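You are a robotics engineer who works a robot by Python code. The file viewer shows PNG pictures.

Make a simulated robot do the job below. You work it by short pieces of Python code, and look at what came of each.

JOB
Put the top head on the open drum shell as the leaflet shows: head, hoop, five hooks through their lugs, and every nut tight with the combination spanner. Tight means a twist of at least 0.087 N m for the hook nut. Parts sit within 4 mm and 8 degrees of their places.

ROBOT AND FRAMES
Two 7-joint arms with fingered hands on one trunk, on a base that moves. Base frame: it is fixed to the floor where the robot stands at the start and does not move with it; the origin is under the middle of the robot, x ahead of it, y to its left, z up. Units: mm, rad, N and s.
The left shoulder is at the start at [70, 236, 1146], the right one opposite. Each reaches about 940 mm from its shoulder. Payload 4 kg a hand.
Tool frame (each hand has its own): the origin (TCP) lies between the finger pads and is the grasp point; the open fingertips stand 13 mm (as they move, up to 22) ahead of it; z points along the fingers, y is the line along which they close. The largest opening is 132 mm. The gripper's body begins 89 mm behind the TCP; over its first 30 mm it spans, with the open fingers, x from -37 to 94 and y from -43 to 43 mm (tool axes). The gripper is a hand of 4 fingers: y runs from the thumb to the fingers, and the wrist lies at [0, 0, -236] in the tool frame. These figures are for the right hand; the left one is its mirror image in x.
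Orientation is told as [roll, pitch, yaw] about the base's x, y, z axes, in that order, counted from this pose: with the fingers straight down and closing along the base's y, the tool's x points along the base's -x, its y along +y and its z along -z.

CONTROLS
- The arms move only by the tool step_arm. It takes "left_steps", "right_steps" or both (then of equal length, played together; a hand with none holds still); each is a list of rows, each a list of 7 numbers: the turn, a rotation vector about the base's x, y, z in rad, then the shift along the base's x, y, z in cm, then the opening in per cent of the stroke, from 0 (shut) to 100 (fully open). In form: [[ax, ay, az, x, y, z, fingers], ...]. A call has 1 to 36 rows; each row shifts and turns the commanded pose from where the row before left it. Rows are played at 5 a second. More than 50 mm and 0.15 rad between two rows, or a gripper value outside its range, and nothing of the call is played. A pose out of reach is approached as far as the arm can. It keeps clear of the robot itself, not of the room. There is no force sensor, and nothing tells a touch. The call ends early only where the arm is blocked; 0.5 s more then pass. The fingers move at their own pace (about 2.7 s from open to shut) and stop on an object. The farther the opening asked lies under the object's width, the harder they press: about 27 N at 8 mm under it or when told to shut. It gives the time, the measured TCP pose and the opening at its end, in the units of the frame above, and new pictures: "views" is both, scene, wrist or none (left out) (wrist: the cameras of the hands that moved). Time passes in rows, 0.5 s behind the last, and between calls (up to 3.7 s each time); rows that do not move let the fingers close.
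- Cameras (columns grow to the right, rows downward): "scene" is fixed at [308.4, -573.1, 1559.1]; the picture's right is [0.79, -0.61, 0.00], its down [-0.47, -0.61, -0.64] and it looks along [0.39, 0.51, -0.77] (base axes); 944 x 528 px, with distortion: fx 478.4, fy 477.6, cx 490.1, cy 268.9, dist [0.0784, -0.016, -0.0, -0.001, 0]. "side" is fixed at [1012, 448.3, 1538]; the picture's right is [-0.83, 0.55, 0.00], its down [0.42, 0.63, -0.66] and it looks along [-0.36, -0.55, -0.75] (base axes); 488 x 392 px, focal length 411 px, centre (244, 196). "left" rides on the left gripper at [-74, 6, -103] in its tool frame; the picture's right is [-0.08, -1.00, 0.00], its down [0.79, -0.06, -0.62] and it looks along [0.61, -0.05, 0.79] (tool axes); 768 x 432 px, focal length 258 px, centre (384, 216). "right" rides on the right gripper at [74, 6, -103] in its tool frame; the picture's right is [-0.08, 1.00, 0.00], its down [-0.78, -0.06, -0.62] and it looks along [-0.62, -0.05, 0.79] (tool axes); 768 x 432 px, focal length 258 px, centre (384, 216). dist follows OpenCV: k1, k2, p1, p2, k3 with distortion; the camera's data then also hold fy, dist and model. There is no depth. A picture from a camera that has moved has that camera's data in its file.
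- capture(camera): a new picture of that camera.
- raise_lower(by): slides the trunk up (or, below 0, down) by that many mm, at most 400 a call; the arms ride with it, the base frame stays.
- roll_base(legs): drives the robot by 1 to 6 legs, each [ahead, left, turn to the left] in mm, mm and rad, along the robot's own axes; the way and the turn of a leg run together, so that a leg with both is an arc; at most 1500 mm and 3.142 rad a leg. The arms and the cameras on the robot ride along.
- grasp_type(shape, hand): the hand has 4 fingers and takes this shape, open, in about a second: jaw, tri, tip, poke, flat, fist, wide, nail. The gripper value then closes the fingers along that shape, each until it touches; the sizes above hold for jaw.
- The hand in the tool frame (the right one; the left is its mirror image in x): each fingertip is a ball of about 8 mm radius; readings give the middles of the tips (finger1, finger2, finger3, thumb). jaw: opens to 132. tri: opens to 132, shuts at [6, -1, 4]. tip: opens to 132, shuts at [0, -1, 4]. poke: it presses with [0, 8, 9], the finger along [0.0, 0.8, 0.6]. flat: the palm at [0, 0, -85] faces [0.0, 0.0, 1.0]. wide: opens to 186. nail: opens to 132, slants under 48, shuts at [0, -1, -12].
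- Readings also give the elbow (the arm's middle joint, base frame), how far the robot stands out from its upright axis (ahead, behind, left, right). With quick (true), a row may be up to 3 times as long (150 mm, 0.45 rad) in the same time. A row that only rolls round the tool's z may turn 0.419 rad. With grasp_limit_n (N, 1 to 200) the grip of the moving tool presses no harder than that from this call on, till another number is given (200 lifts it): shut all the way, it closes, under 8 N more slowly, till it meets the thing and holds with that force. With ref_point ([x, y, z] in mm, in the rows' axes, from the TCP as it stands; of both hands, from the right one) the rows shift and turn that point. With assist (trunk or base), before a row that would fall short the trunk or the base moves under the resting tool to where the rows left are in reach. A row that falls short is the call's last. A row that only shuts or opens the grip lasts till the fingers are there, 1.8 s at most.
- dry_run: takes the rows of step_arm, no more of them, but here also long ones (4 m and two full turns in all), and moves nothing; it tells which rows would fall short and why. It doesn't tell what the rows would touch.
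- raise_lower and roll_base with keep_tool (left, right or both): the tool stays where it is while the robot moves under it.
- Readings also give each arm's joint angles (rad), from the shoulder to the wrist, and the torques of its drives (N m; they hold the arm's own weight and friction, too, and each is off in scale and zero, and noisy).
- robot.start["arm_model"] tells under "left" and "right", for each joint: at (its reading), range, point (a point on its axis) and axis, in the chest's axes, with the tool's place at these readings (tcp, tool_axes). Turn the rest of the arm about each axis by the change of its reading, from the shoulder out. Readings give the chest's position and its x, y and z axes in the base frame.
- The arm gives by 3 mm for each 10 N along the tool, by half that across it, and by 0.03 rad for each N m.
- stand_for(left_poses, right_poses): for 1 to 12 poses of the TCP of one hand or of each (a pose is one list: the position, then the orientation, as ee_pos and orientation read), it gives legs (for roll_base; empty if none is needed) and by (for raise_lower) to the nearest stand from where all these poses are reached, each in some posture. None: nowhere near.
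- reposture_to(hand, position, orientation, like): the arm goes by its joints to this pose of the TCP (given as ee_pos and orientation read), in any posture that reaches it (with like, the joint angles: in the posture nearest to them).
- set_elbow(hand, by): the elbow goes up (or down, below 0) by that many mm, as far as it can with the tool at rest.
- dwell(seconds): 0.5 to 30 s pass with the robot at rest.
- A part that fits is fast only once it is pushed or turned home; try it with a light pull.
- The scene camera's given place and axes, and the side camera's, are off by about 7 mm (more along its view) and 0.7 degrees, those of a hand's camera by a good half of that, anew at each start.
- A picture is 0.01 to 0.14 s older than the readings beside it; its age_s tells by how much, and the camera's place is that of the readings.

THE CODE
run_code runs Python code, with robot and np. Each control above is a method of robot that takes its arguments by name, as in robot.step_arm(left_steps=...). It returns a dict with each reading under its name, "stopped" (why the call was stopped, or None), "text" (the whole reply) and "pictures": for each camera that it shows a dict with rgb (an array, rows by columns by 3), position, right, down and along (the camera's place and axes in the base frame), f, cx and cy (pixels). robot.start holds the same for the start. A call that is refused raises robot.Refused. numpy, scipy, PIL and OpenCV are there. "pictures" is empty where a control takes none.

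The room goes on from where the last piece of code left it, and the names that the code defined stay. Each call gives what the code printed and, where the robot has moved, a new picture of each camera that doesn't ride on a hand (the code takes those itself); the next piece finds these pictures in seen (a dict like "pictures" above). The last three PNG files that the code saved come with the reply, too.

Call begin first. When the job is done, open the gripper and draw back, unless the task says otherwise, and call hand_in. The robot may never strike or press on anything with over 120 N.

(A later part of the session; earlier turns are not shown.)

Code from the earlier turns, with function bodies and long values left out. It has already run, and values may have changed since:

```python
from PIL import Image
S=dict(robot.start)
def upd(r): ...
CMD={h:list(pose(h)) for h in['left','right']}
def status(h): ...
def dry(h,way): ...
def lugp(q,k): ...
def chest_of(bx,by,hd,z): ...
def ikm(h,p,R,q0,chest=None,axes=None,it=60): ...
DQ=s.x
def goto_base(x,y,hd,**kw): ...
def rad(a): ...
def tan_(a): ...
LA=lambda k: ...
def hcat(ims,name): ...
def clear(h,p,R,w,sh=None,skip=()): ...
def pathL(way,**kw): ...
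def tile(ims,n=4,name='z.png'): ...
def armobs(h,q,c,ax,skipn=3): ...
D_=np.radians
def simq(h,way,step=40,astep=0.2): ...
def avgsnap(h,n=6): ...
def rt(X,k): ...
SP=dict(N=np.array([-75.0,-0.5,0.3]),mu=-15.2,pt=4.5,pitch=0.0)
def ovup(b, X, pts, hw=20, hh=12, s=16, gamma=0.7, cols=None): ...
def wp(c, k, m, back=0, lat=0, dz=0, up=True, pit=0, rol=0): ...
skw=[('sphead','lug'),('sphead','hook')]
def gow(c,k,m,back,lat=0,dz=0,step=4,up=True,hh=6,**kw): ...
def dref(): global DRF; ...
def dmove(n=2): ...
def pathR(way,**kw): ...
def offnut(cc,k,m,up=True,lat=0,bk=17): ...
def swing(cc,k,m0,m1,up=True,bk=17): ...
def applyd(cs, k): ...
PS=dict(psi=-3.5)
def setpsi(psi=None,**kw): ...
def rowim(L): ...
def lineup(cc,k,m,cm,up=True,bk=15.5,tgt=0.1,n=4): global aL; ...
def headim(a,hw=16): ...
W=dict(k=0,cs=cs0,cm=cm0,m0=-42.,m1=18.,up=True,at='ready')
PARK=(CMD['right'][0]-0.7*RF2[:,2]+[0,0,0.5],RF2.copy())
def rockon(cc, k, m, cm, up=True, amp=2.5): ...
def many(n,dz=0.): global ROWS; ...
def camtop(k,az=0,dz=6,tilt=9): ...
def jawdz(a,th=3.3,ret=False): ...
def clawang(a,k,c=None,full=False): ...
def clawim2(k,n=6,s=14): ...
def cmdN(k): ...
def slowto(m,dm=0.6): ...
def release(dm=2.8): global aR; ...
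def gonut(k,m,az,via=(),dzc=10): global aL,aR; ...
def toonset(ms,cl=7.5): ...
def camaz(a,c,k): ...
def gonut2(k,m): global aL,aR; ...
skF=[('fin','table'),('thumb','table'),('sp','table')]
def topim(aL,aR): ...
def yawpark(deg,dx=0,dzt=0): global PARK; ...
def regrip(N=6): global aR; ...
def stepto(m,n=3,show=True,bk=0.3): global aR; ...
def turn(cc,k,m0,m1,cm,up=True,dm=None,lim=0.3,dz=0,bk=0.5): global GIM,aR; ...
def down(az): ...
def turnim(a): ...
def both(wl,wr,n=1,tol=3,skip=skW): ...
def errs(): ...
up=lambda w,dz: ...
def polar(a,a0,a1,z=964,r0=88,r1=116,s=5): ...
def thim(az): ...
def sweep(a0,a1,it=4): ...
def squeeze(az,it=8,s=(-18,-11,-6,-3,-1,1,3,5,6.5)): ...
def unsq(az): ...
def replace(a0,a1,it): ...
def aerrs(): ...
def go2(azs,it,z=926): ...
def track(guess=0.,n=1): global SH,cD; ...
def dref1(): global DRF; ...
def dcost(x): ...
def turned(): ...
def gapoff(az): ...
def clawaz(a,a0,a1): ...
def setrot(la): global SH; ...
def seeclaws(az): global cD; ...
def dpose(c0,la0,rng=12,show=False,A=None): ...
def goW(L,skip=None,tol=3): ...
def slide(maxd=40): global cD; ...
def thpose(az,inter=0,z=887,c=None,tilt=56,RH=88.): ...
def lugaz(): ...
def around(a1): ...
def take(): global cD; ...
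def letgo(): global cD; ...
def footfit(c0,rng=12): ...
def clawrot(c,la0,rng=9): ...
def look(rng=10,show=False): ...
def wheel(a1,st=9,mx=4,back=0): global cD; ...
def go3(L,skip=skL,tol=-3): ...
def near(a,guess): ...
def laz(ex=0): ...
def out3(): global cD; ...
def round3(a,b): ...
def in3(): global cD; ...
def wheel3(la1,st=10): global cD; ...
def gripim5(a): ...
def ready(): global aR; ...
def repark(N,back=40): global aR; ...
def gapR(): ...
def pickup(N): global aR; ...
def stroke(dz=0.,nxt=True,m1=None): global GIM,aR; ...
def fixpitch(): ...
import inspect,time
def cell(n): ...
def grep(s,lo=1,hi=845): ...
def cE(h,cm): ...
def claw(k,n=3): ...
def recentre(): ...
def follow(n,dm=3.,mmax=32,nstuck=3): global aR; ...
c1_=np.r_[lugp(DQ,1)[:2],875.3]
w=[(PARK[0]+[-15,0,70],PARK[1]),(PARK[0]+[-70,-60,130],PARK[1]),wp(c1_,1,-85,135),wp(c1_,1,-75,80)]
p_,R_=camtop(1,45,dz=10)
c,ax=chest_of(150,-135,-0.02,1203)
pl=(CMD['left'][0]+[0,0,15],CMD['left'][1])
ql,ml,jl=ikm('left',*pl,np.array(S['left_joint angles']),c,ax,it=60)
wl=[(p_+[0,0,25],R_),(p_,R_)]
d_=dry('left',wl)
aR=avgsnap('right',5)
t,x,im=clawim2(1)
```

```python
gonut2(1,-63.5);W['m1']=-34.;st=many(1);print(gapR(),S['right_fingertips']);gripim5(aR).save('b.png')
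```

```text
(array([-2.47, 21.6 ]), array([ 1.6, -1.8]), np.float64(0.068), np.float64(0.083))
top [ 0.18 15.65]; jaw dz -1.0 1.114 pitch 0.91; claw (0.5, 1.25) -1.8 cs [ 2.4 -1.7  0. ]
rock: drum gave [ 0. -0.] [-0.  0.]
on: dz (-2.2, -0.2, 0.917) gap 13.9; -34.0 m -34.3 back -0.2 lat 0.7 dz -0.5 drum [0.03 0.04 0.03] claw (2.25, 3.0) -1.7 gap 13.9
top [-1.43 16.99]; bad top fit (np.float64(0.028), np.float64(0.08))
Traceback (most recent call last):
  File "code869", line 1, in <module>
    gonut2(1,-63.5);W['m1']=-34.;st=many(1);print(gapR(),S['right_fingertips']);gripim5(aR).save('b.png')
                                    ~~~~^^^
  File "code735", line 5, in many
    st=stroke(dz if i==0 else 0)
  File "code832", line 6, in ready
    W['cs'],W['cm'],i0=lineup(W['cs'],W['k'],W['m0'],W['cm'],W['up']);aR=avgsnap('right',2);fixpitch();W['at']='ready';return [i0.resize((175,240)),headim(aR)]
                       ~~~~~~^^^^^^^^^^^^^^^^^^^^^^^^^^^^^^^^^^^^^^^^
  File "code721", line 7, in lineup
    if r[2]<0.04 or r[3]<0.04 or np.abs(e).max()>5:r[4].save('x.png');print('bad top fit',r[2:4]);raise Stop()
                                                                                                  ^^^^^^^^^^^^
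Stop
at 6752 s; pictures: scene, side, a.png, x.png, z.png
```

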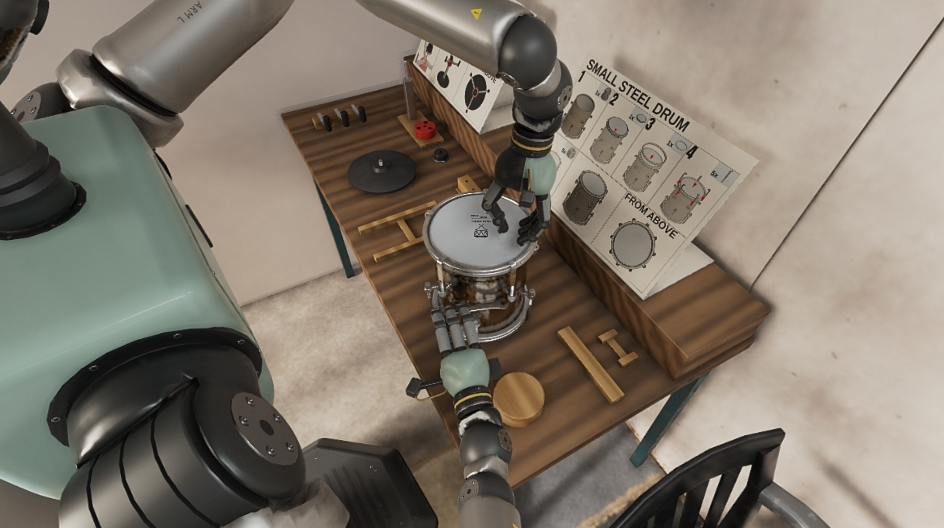

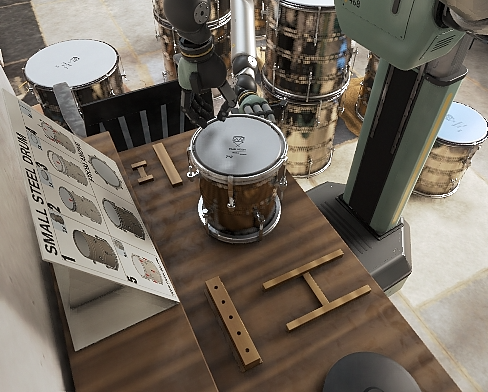

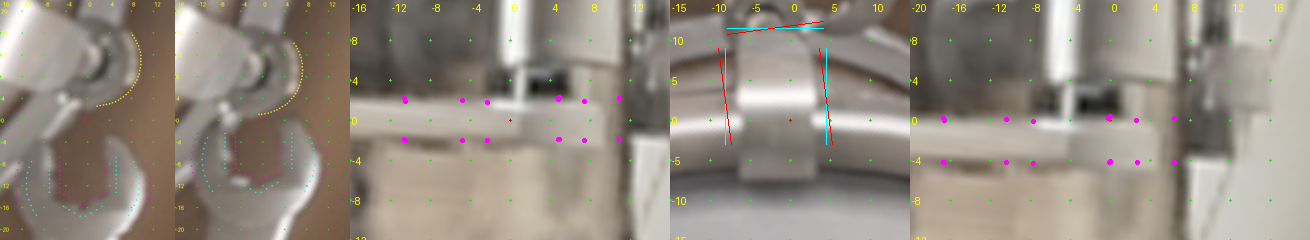

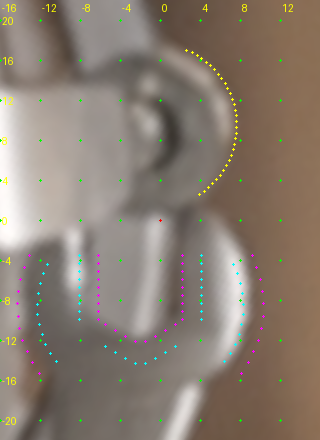

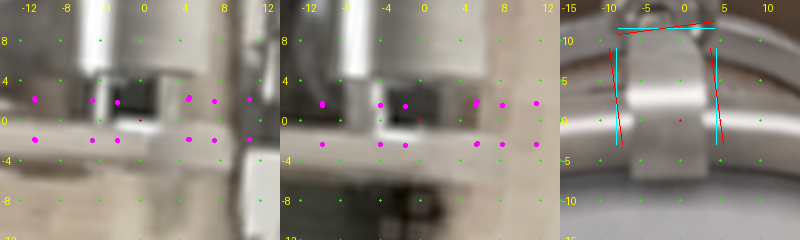

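```python
exec(inspect.getsource(lineup).replace('r[2]<0.04','r[2]<0.02'),globals())
aR=avgsnap('right',2);fixpitch();g=ready();rowim(g).save('a.png');print(W['m0'],rt(W['cs'],1),gapR())
st=many(1);print(gapR(),S['right_fingertips']);gripim5(aR).save('b.png')
```

```text
jaw dz -5.0 0.646 pitch 0.91; top [-1.32 16.82]; top [ 0.11 15.09]; jaw dz -5.0 0.648 pitch 0.91; -95.0 [  2.7   3.4 875.3] 13.6
rock: drum gave [ 0. -0.] [-0.  0.]
on: dz (-4.0, 0.4, 0.561) gap 11.6; top [-1.25 15.13]; top [-0.34 15.38]; jaw dz 0.0 0.567 pitch 2.3; rock: drum gave [ 0. -0.] [0. 0.]
on: dz (-3.0, 1.4, 0.589) gap 10.9; jaw low
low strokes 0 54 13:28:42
10.9 [[23.7, 5.2, 4.3], [-0.2, 5.1, 5.6], [-22.7, 3.3, 4.0], [-0.3, -5.8, 2.4]]
at 6769 s; pictures: scene, side, a.png, z.png, b.png
```

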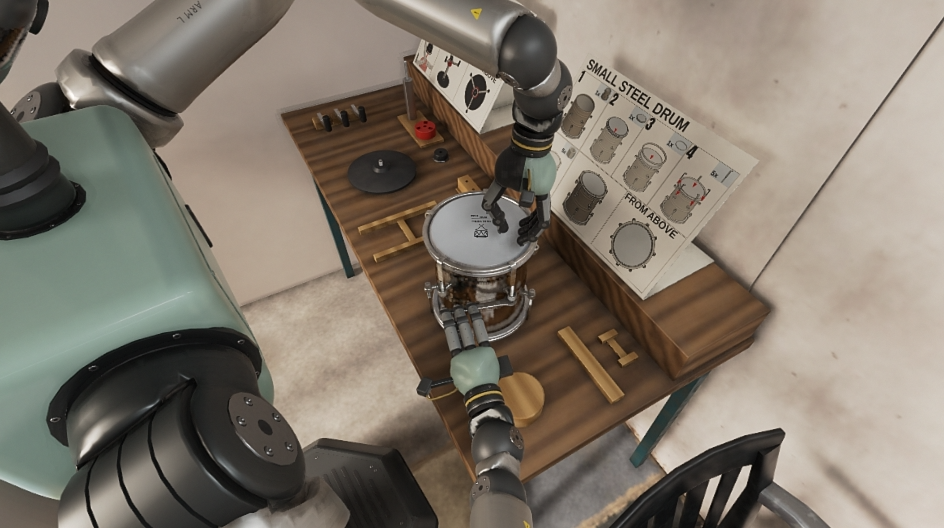

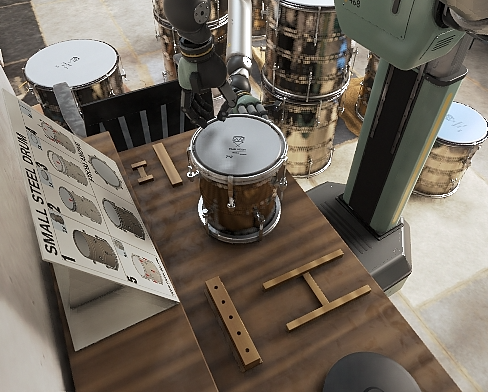

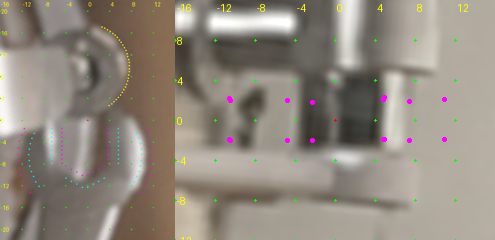

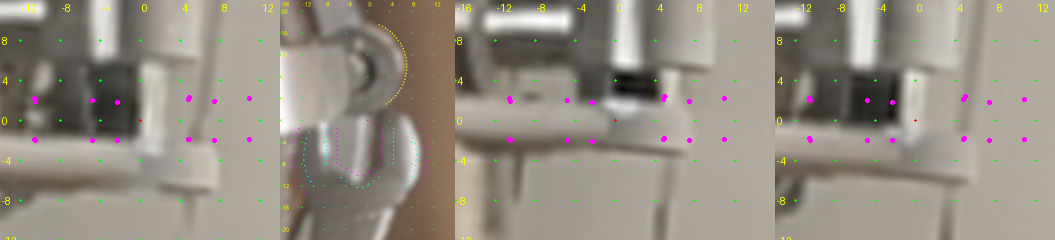

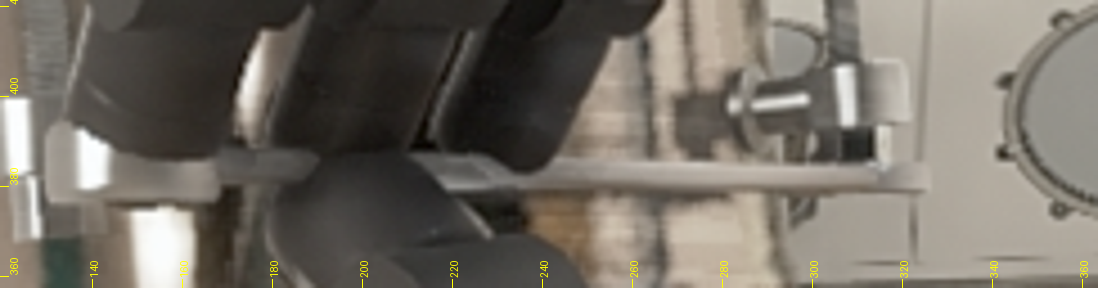

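```python
offnut(W['cs'],1,W['m0']);z_=W['cs'][2];A=LA(1)+D_(W['m0']);setpsi(-1.2)
W['cs']=np.r_[(CMD['right'][0]+CMD['right'][1]@SP['N']-17*rad(A))[:2],z_];setpsi(pitch=4.0);W['m0']=-94.
exec(inspect.getsource(globals()['fixpitch']).replace('sc>0.6','sc>0.52'),globals()) if False else None
def fixpitch():
    dz,d0,sc=jawdz(aR,3.9)
    if sc>0.54 and abs(dz)<5.1:setpsi(pitch=float(np.clip(SP['pitch']-dz/2.16,-2.5,5.5)))
    print('jaw dz',dz,sc,'pitch',round(SP['pitch'],2),end='; ')
g=ready();rowim(g).save('a.png');print(rt(W['cs'],1),gapR())
st=many(1);print(gapR(),S['right_fingertips']);gripim5(aR).save('b.png')
```

```text
top [-1.94 16.75]; top [-0.71 14.83]; top [-0.94 16.65]; top [ 0.64 15.22]; jaw dz 1.8 0.62 pitch 3.17; [  4.    4.7 875.3] 10.1
rock: drum gave [0. 0.] [0. 0.]
on: dz (1.2, 1.4, 0.592) gap 9.6; -34.0 m -34.2 back -1.1 lat 1.4 dz 0.0 drum [-0.05 -0.37 -0.01] claw (2.25, 3.0) -1.5 gap 11.8
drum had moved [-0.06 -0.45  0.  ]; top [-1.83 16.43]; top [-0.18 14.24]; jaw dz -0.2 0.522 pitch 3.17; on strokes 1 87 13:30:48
12.4 [[23.4, 4.6, 5.9], [-0.6, 5.4, 4.4], [-23.3, 3.3, 5.4], [0.6, -7.0, 3.0]]
at 6792 s; pictures: scene, side, a.png, z.png, b.png
```

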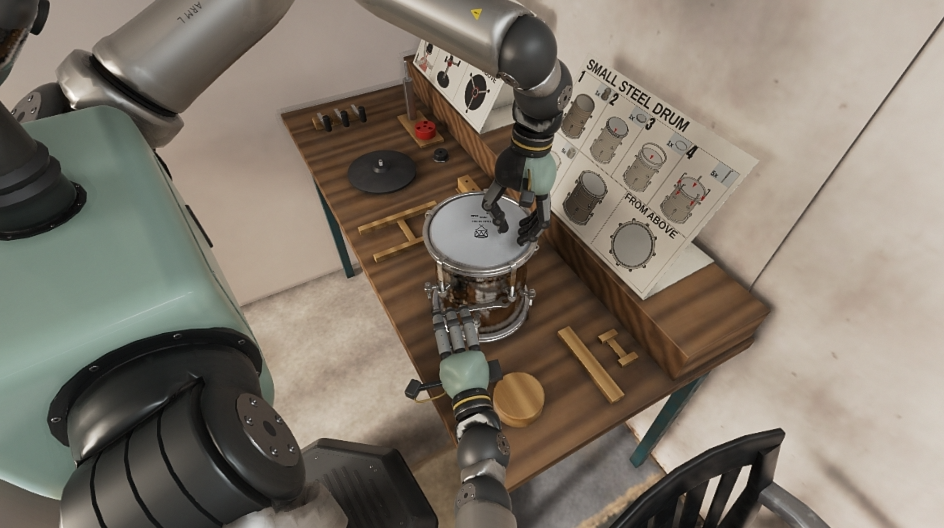

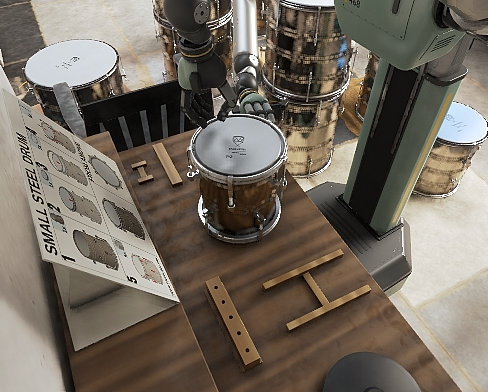

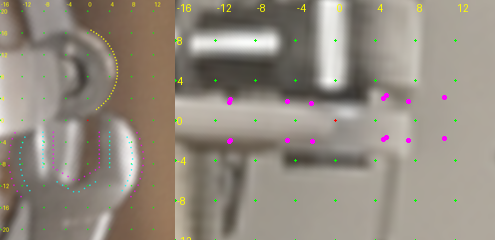

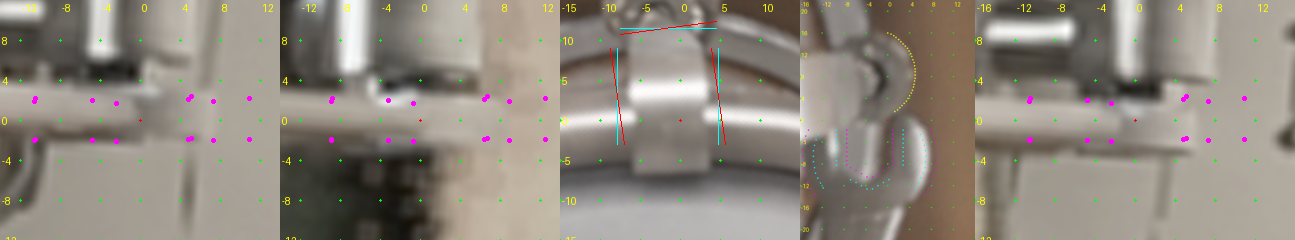

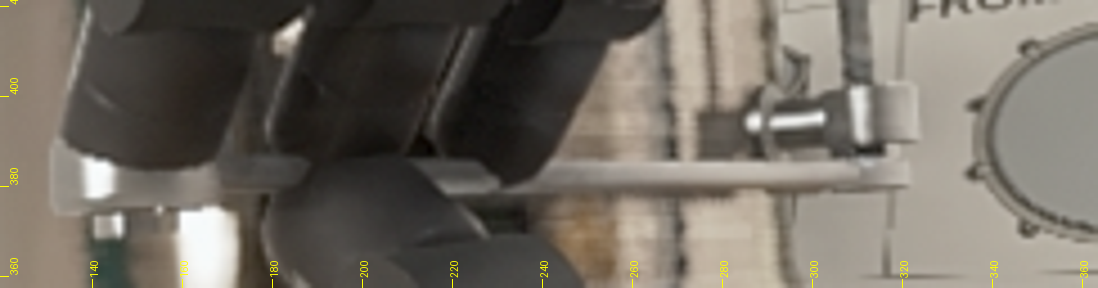

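```python
CSO=np.array([1.44,2.56])   # offset of the swing centre from the modelled lug (radial, tangential)
def CS():return np.r_[lugp(DQ,1)[:2],W['cs'][2]]+CSO[0]*rad(LA(1))+CSO[1]*tan_(LA(1))
def stroke2(m1=-34.):
    global aR,GIM
    k=1;GIM=[];P=[]
    try:
        ok=rockon(W['cs'],k,W['m0'],W['cm'],True);aR=avgsnap('right',2);GIM.append(headim(aR,14));W['at']='on';W['m']=W['m0']+1;j=jawdz(aR,3.9);print('on: dz',j,'gap',gapR());P.append(gripim5(aR))
        if not ok or j[0]<-3.4:print('NOT ON / low');return 'stuck'
        A=LA(k)+D_(W['m']);e=(W['cs']-CS())@tan_(A);ps=PS['psi']+e/2.17;W['m']+=e/2.17;W['cs']=W['cs']-e*tan_(A);print('psi was',round(ps,1));setpsi(-3.2)
        pathR([wp(W['cs'],k,W['m'],0.5)],step=3,astep=0.015,quiet=True,skip=skw,tol=2,hh=6);d=dmove(1);print('drum',d)
        if abs(d[2])>0.15 or np.hypot(*d[:2])>0.3:W['cs'],W['cm']=applyd([W['cs'],W['cm']],k)
        W['cm']=np.r_[W['cs'][:2],875.7];W['m'],stop=turn(W['cs'],k,W['m'],m1,W['cm'],True);P.append(gripim5(aR))
        if stop:return 'tight'
        offnut(W['cs'],k,W['m']-2);W['at']='off';W['n']+=1;upd(robot.dwell(seconds=1));aR=avgsnap('right',2);P.append(gripim5(aR));print(jawdz(aR,3.9),S['right_fingertips']);return 'off'
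    finally:tile(P,1,'a.png');rowim(GIM).save('b.png');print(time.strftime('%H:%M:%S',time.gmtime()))
print(stroke2())
```

```text
rock: drum gave [0. 0.] [0.9 0.1]
on: dz (2.4, 1.6, 0.634) gap 11.2
psi was 0.8
drum [ 0.21 -0.11  0.15]
-34.0 m -34.1 back 0.5 lat -1.5 dz 0.0 drum [ 0.4  -0.21  0.29] claw (3.25, 3.5) -3.0 gap 11.3
(3.8, 1.2, 0.853) [[23.2, 4.6, 6.6], [0.2, 4.4, 5.0], [-23.2, 4.1, 5.3], [-0.2, -6.9, 2.9]]
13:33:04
off
at 6810 s; pictures: scene, side, a.png, b.png
```

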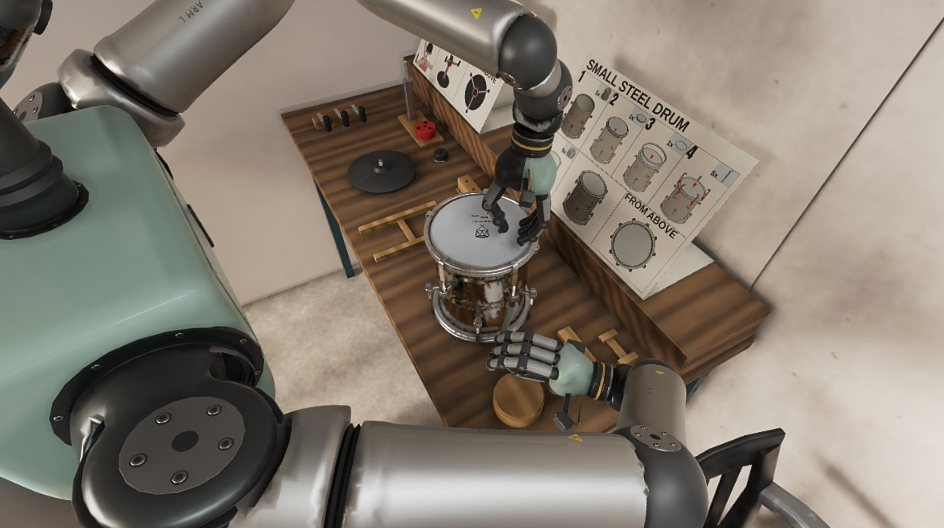

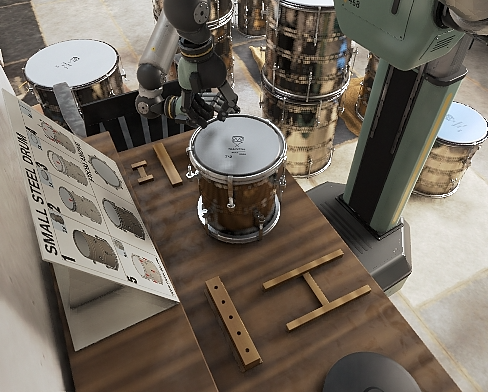

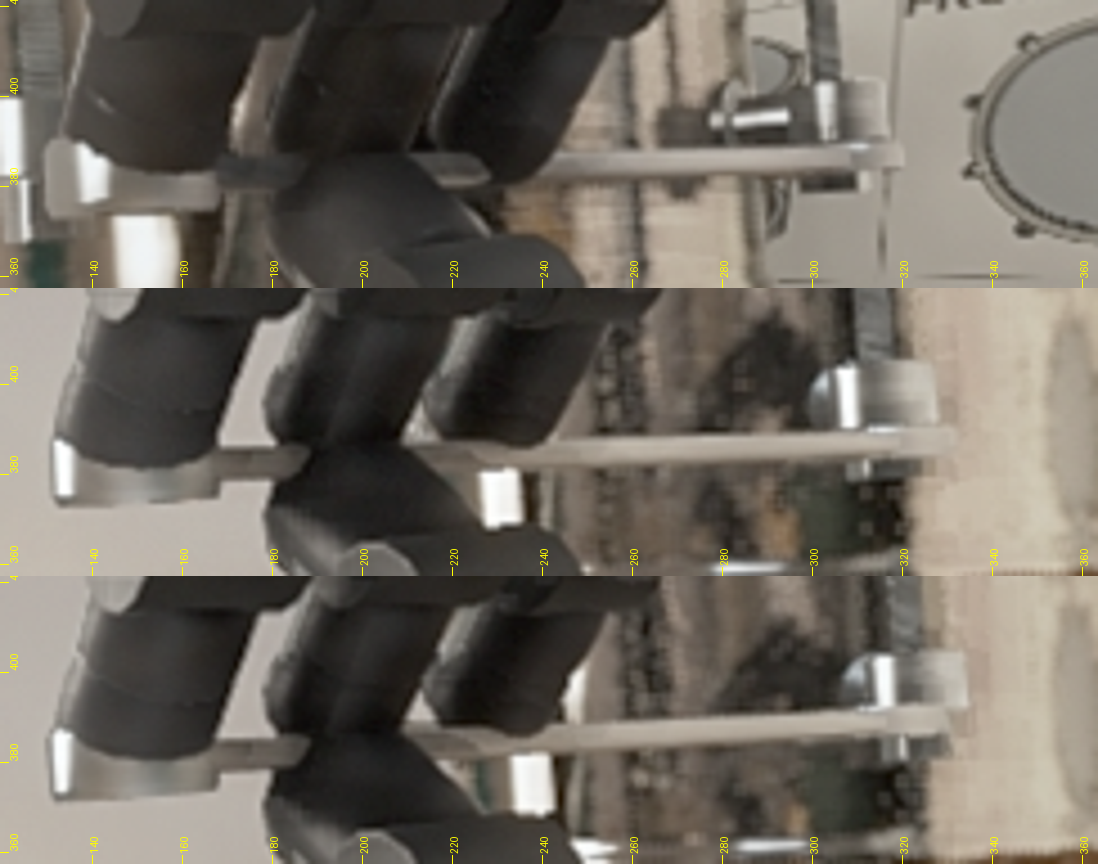

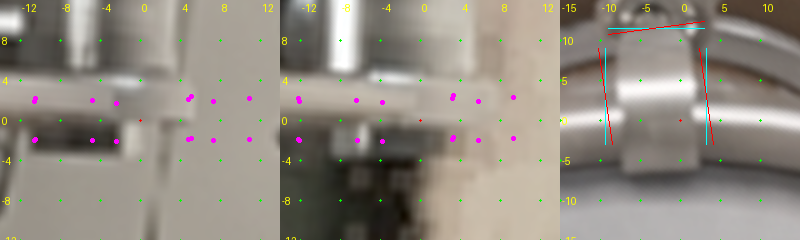

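```python
setpsi(-2.5,pitch=1.5);W['m0']=-95.;swing(W['cs'],1,-36,W['m0']);g=ready();print(rt(W['cs'],1));print(stroke2())
```

```text
drum had moved [ 0.55 -0.35  0.46]; top [-0.11 14.63]; jaw dz -2.0 0.528 pitch 1.5; [  1.8   4.8 875.3]
rock: drum gave [0.1 0. ] [0.4 0.1]
on: dz (0.8, 0.4, 0.538) gap 10.9
psi was -2.4
drum [ 0.17 -0.17  0.1 ]
DRUM MOVES [(-64, [-0.01, -0.03, 0.0]), (-54, [0.52, -0.15, 0.38]), (-51, [-0.01, 0.03, 0.01]), (-49, [-0.04, -0.43, 0.3])]
-48.9 m -49.3 back 0.5 lat -1.8 dz -0.8 drum [ 0.21 -0.63  0.57] claw (5.0, 5.5) -3.6 gap 10.9
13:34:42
tight
at 6829 s; pictures: scene, side, a.png, b.png
```

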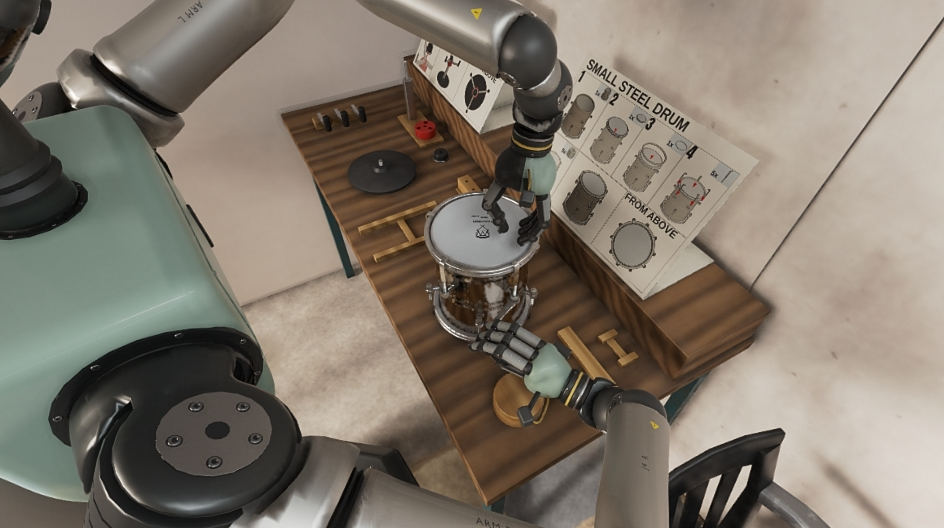

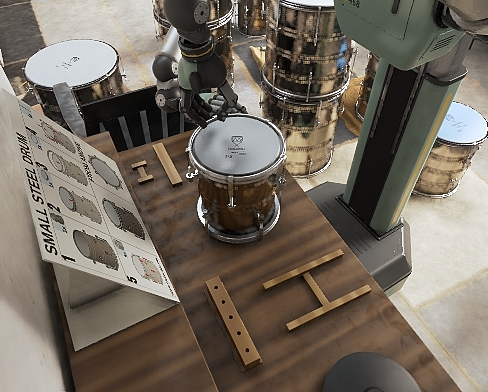

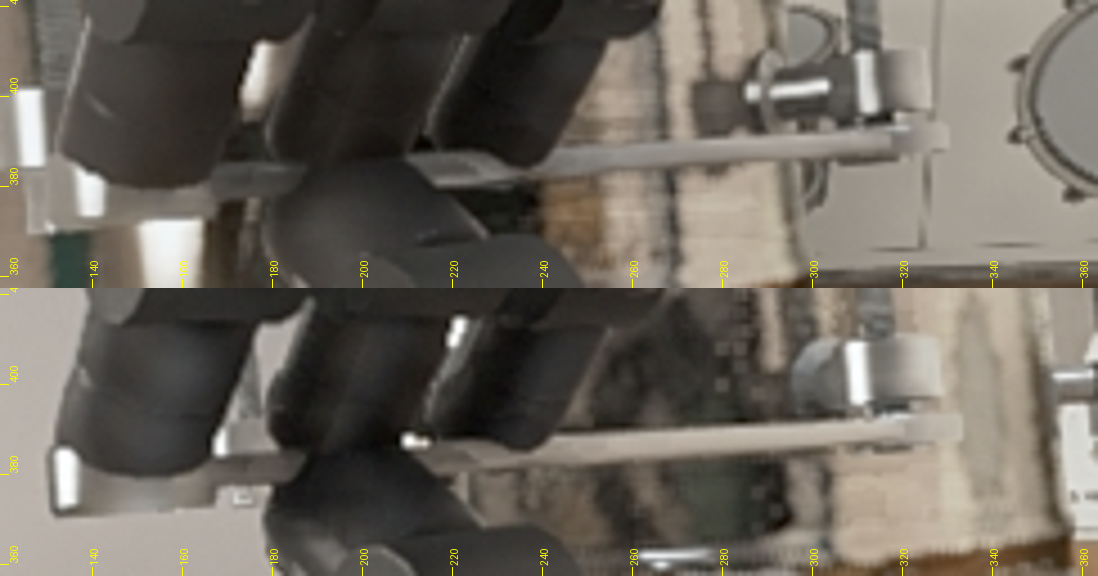

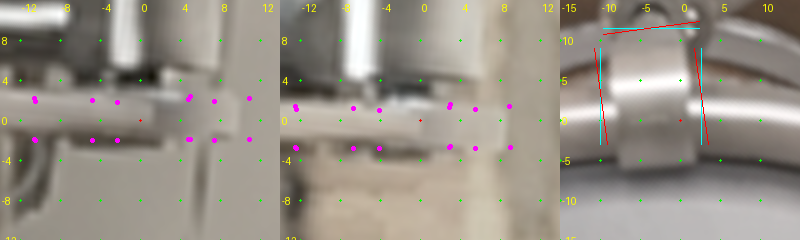

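```python
print(follow(8,mmax=-35.5),np.degrees(LA(1)),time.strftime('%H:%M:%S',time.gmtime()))
```

```text
m -50.7 drum [ 0.19 -0.01  0.2 ] nut turned 2.6 gap 10.9
m -48.8 drum [ 0.22 -0.54  0.57] nut turned 1.9 gap 10.9
m -46.7 drum [-0.11 -0.65  0.42] nut turned 2.1 gap 10.9
m -45.1 drum [-0.45 -1.32  0.72] nut turned 1.5 gap 10.9
m -43.2 drum [ 0.11 -0.58  0.52] nut turned 1.9 gap 12.6
m -41.4 drum [-0.07 -0.94  0.6 ] nut turned 1.7 gap 12.0
m -39.3 drum [ 0.07 -0.49  0.46] nut turned 2.1 gap 12.0
REFUSED clearance (-2.1, 'wrist', 'shelf', 2)
Traceback (most recent call last):
  File "code874", line 1, in <module>
    print(follow(8,mmax=-35.5),np.degrees(LA(1)),time.strftime('%H:%M:%S',time.gmtime()))
          ~~~~~~^^^^^^^^^^^^^^
  File "code862", line 9, in follow
    m0=W['m'];pathR([wp(W['cs'],k,m0+dm*f,0.3) for f in(0,0.5,1)],step=10,astep=0.09,quiet=True,skip=skw,tol=2,hh=6);W['m']=m0+dm
              ~~~~~^^^^^^^^^^^^^^^^^^^^^^^^^^^^^^^^^^^^^^^^^^^^^^^^^^^^^^^^^^^^^^^^^^^^^^^^^^^^^^^^^^^^^^^^^^^^^^^^^
  File "code588", line 7, in pathR
    return path('right',way,**kw)
  File "code63", line 67, in path
    if c[0]<tol:print('REFUSED clearance',c);raise Stop()
                                             ^^^^^^^^^^^^
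Stop
at 6836 s; pictures: scene, side
```

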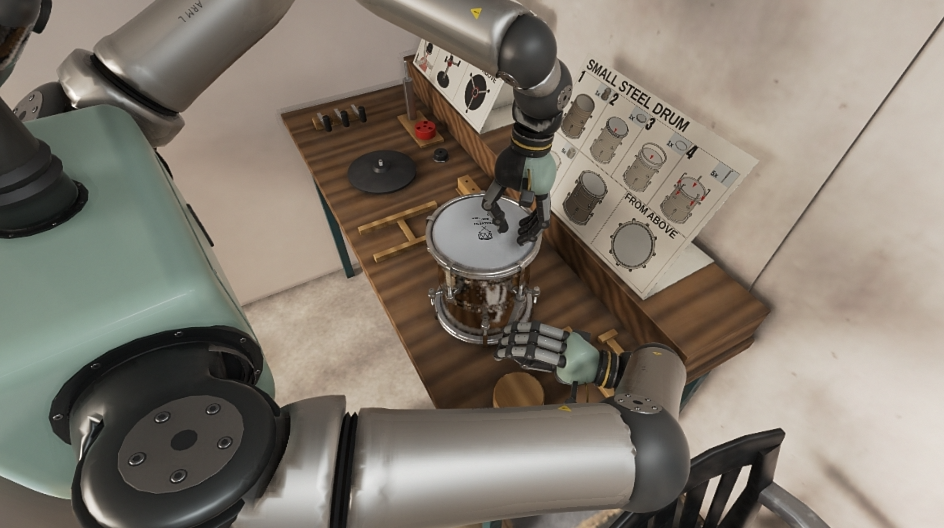

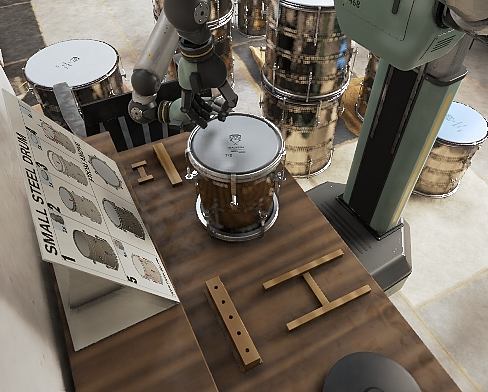

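```python
pathL([camtop(1,45,dz=10)],quiet=True);upd(robot.dwell(seconds=0.5));t,x,im0=clawim2(1,4);print(t,x,footfit(np.r_[DQ[:2],0]),DQ[:2],np.degrees(LA(1)),W['m'])
aR=avgsnap('right',3);gripim5(aR).save('a.png');hcat([im0,headim(aR)],'b.png');print([clear('right',*wp(W['cs'],1,m,b),0,skip=skw) for m in(-104,-100) for b in(0,17)])
```

```text
hand-hand (116.3, 'fintip', 'sphead')
(15.0, 13.25) -3.8 (array([ 670.826, -101.247,    0.   ]), [[670.8, -101.8], [670.5, -101.0]]) [670.31 -99.71] 268.90098643092085 -39.344100156032916
[(-0.5, 'fintip', 'shell'), (3.5, 'sphandle', 'shell'), (3.1, 'sphandle', 'lug1'), (5.3, 'sphead', 'shell')]
at 6837 s; pictures: scene, side, a.png, b.png
```

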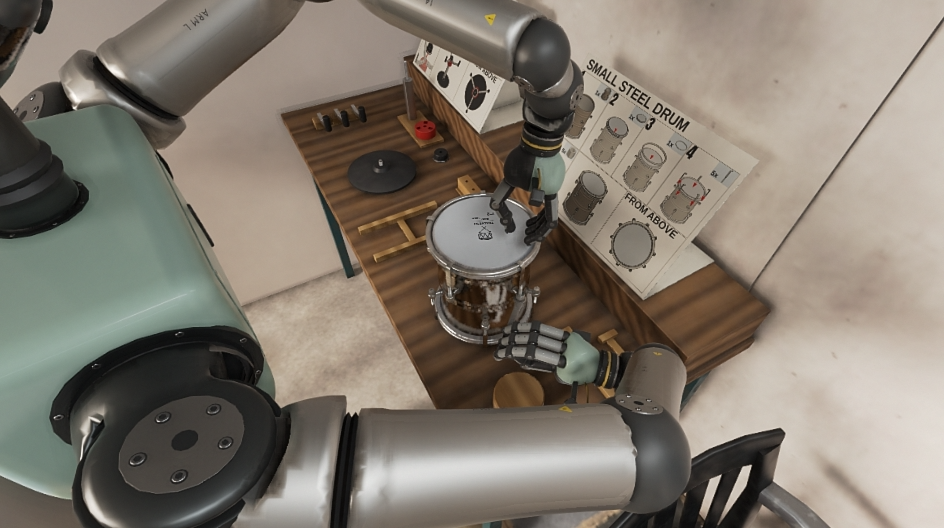

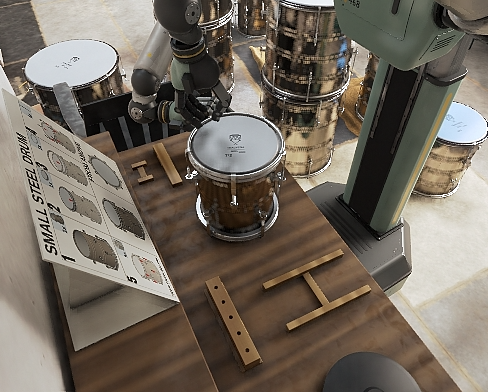

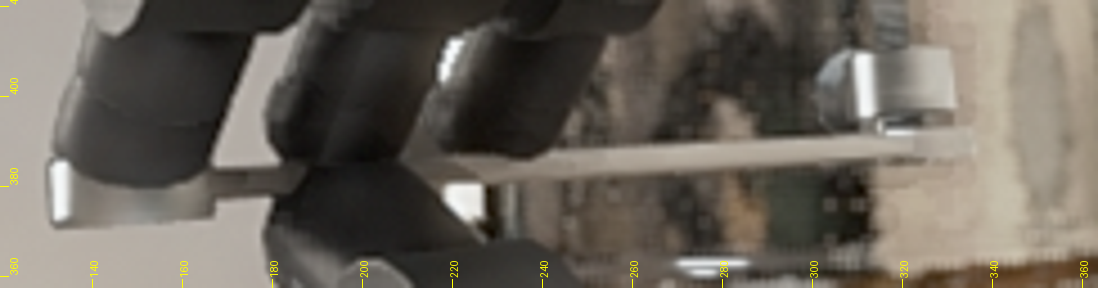

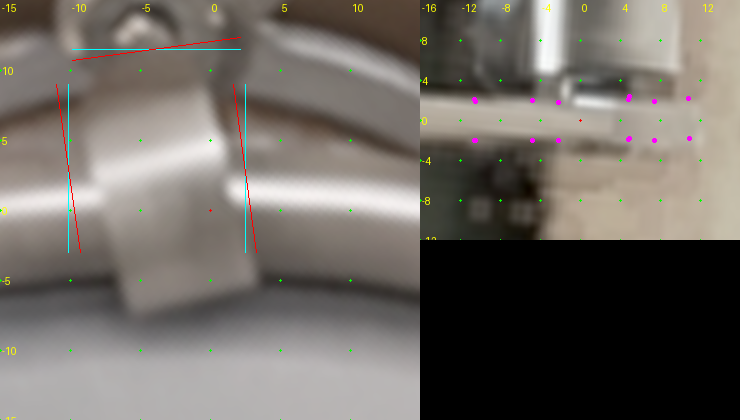

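```python
DQ[:2]=[670.8,-101.2];DQ[4]+=D_(0.8);W['m']-=0.8;dref();ims=[];k=1
def cl():
    t,x,ci=clawim2(1,3,8);ims.append(ci);d=dmove(1);print(round(W['m'],1),t,x,d,gapR());return np.mean(t)
m_s=W['m'];slowto(m_s-6);c_=cl()
while c_>4.0 and W['m']>m_s-19:
    slowto(W['m']-3);c_=cl()
aR=avgsnap('right',2);tile([rowim(ims),gripim5(aR)],1,'a.png')
```

```text
-46.1 (13.75, 12.5) -2.2 [-0.03 -0.03 -0.01] 12.0
-49.1 (13.5, 12.75) -2.0 [-0.03 -0.03 -0.02] 12.0
-52.1 (12.5, 12.25) -1.9 [-0.04 -0.03 -0.02] 12.0
-55.1 (12.25, 12.0) -1.8 [-0.04 -0.04 -0.02] 12.0
-58.1 (12.0, 11.5) -1.7 [-0.03 -0.03 -0.02] 12.0
-61.1 (11.0, 10.75) -1.7 [-0.04 -0.03 -0.03] 12.0
at 6845 s; pictures: scene, side, a.png
```

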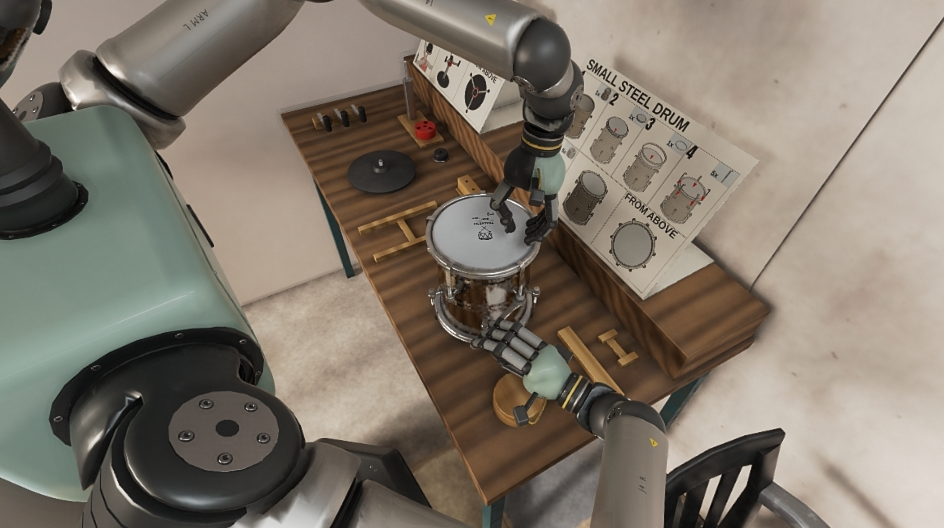

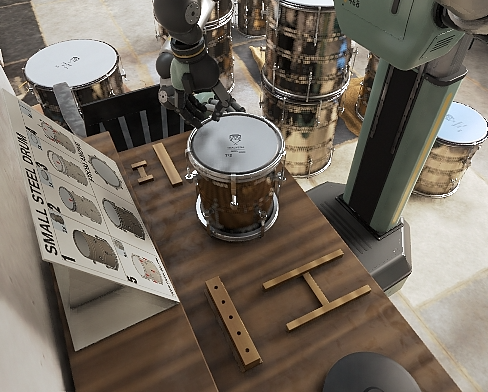

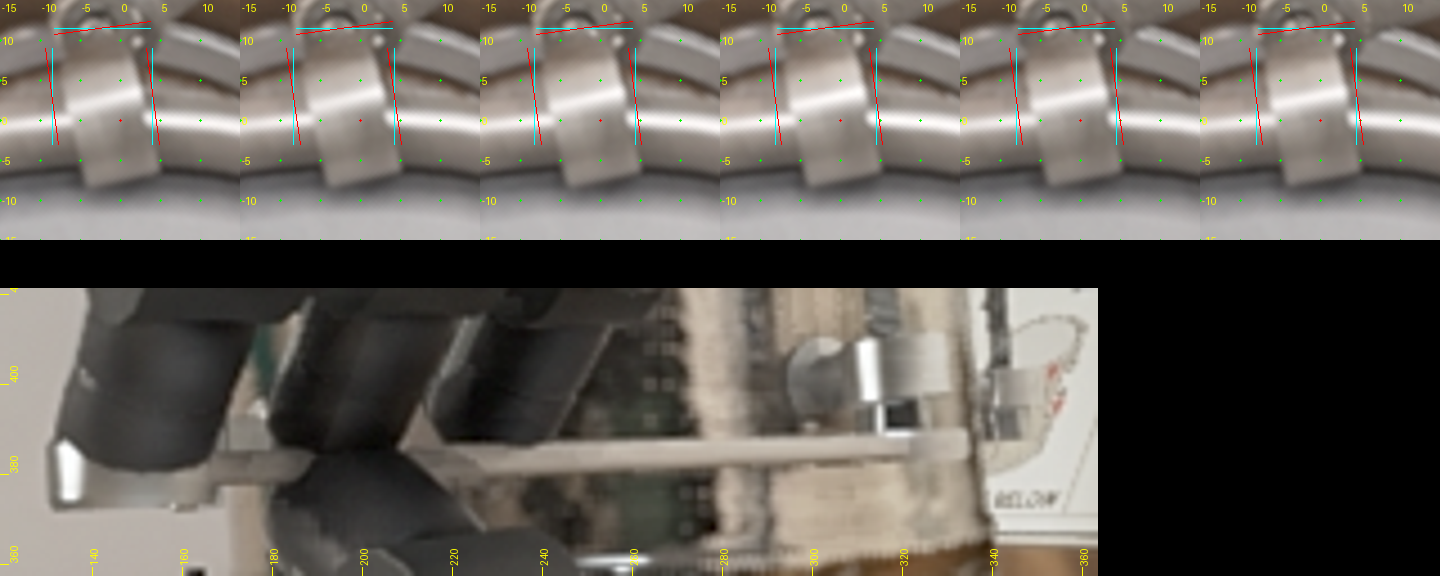

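```python
g=grep('slowto(',1,875);print(g)
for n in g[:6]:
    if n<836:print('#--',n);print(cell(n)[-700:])
print(jawdz(aR,3.9),SP['pitch']);headim(aR).save('a.png')
```

```text
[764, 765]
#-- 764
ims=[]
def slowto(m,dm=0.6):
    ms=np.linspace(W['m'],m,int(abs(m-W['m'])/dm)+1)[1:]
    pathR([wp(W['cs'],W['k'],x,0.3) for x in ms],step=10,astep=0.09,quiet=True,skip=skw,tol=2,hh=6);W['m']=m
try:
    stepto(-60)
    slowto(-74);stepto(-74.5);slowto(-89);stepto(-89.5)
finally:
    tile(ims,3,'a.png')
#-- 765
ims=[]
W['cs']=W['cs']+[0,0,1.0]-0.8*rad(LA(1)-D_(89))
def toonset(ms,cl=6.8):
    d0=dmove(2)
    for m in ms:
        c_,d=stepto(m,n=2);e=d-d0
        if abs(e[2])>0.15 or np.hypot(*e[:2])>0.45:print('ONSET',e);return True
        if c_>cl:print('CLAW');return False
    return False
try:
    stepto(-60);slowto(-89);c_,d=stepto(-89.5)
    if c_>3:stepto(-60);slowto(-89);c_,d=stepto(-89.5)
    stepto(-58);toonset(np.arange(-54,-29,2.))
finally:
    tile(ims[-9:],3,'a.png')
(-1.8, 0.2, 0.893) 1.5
at 6845 s; pictures: a.png
```

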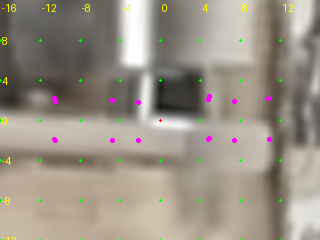

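```python
setpsi(pitch=2.2);ims=[];gow(W['cs'],1,W['m'],0.3)
try:
    for i in range(5):
        slowto(-91);c_,d=stepto(-91.5);j=jawdz(aR,3.9);print('   jaw',j)
        if c_<2.0 or j[0]<-3.3 and j[2]>0.55:break
        stepto(-62,show=False)
finally:
    tile(ims,3,'a.png');gripim5(aR).save('b.png');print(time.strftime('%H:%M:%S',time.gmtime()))
```

```text
-91.5 (5.75, 6.5) -1.0 [-0.17  0.08 -0.13] m -91.9 back 3.4 lat -2.2 dz -0.3 4.4 -6.7
   jaw (-1.8, 0.6, 0.709)
-62 (6.25, 6.75) -1.4 [-0.13  0.06 -0.08] m -62.2 back 1.5 lat -3.8 dz -0.6 4.4 -6.7
-91.5 (3.25, 4.25) -1.4 [-0.09  0.05 -0.08] m -91.8 back 3.5 lat -3.6 dz -0.0 4.4 -6.5
   jaw (0.4, 0.6, 0.693)
-62 (4.25, 4.0) -2.6 [ 0.21 -0.09  0.17] m -62.2 back -0.1 lat -5.0 dz 0.8 4.4 -6.5
-91.5 (1.5, 2.25) -2.0 [ 0.02  0.03 -0.01] m -91.7 back 3.1 lat -4.0 dz -1.3 4.4 -6.5
   jaw (1.6, 0.8, 0.702)
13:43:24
at 6883 s; pictures: scene, side, a.png, b.png
```

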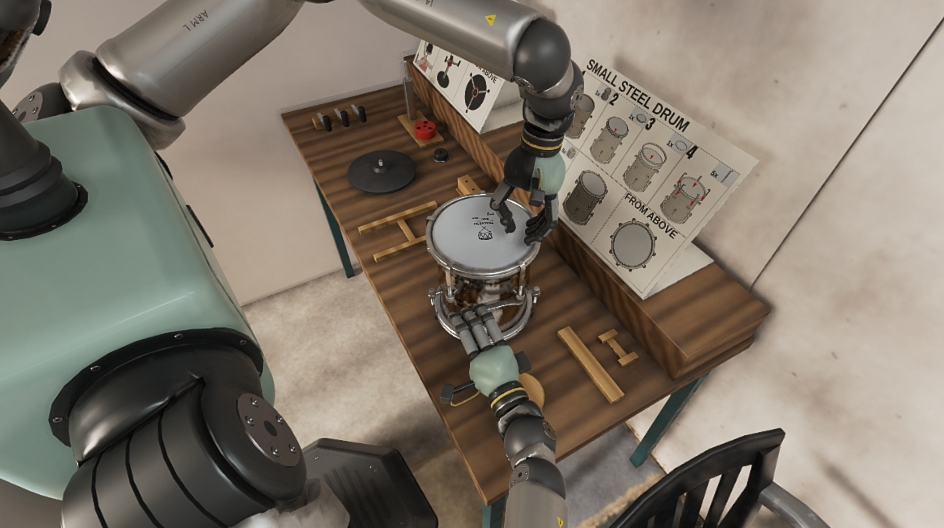

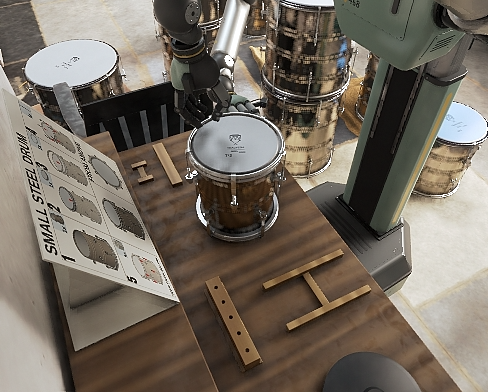

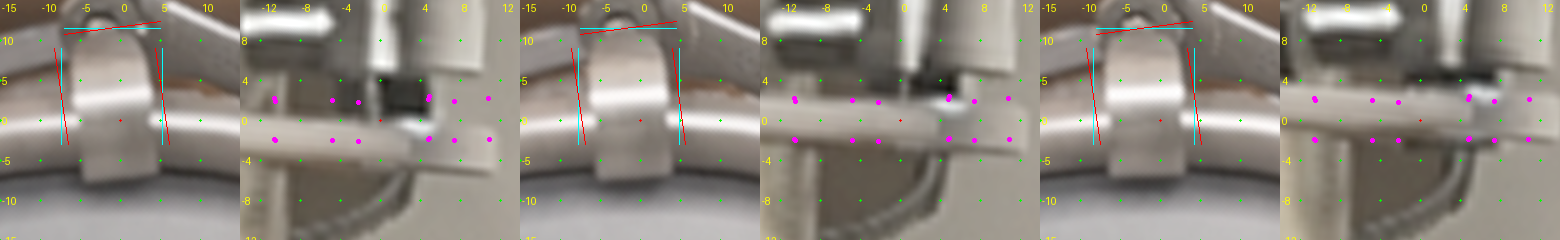

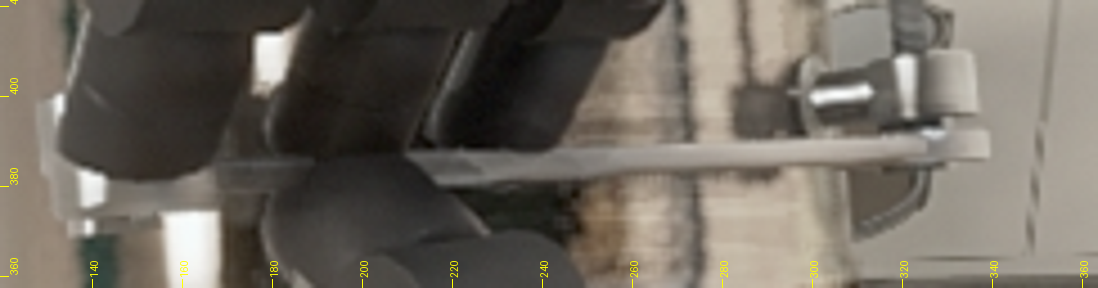

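```python
z_=W['cs'][2];ps0=PS['psi'];setpsi(-5.0);W['m']+=-5.0-ps0;A=LA(1)+D_(W['m']);cn=np.r_[(CMD['right'][0]+CMD['right'][1]@SP['N']-0.3*rad(A))[:2],z_];print(rt(W['cs'],1),rt(cn,1),rt(CS(),1),W['m'])
W['cs']=np.r_[((cn+CS())/2)[:2],z_];W['cm']=np.r_[W['cs'][:2],875.7];ims=[]
try:
    c_,d=stepto(-62);d0=d
    c_,d=stepto(-48.5);print('moved',d-d0)
finally:
    tile(ims,3,'a.png');gripim5(aR).save('b.png')
```

```text
[  0.2   2.8 875.3] [  3.9   1.8 875.3] [  1.4   2.6 875.3] -93.3
-62 (1.75, 2.75) -1.7 [-0.12  0.08 -0.05] m -61.8 back 0.9 lat -5.9 dz 0.1 4.4 -6.5
-48.5 (3.0, 4.75) -2.9 [ 0.27 -0.26  0.54] m -48.7 back -1.4 lat -6.3 dz -0.2 4.4 -6.3
moved [ 0.39 -0.34  0.59]
at 6886 s; pictures: scene, side, a.png, b.png
```

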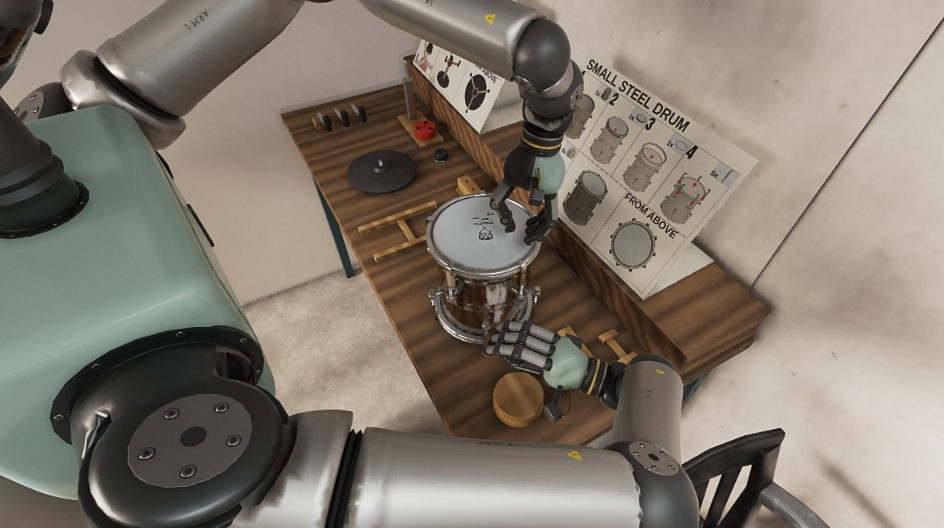

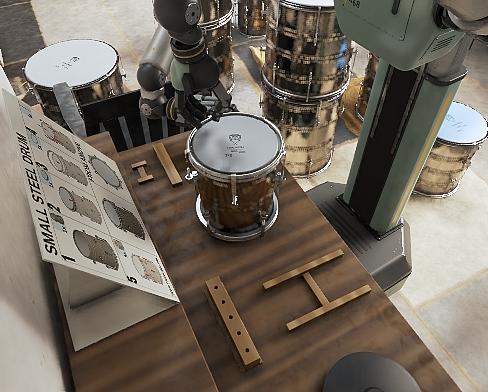

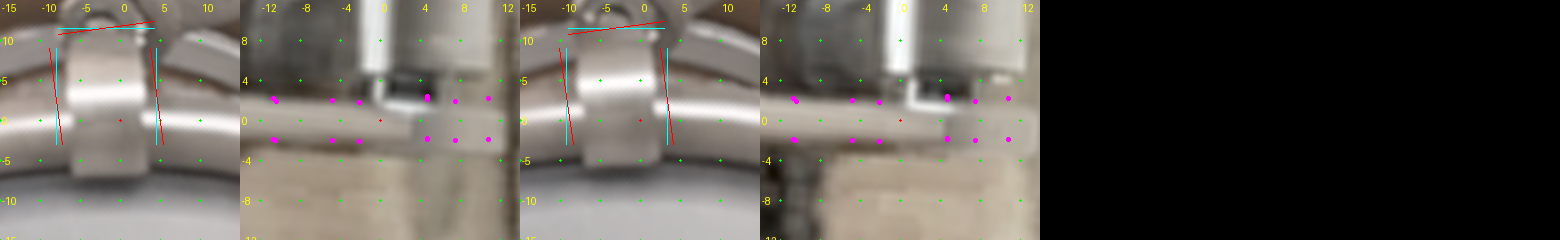

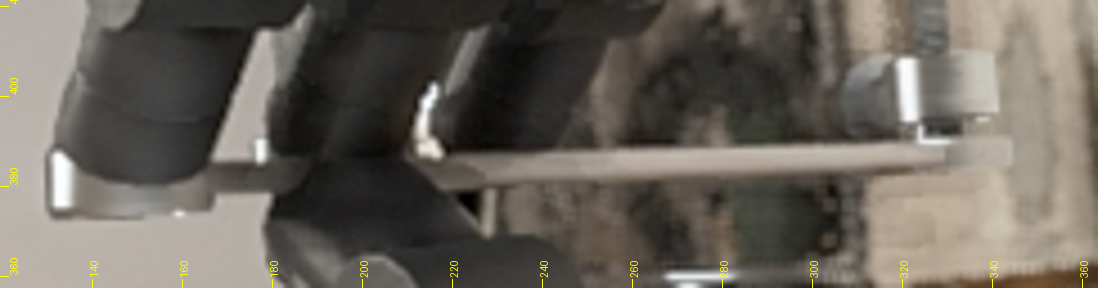

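```python
ims=[];d0=dmove(1);c_,d=stepto(-44.5);print('moved',d-d0)
z_=W['cs'][2];x=DRF['x'].copy();W['cs'],W['cm']=applyd([W['cs'],W['cm']],1);W['m']-=np.degrees(x[2]/100)
tile(ims,3,'a.png');gripim5(aR).save('b.png');print(status('right'))
```

```text
-44.5 (6.0, 6.5) -4.2 [ 0.47 -0.77  1.07] m -44.5 back -2.4 lat -5.8 dz -0.5 4.4 -6.3
moved [ 0.21 -0.5   0.54]
right p=[ 586.3 -261.4  876.6] o=[ 1.644 -0.038  0.649] w=0.0 err=[-2.3  5.5 -0.3] aerr=[-0.004 -0.003 -0.   ] q=[ 1.33  0.56 -2.1   1.13 -0.67  1.72  0.18]
at 6887 s; pictures: scene, side, a.png, b.png
```

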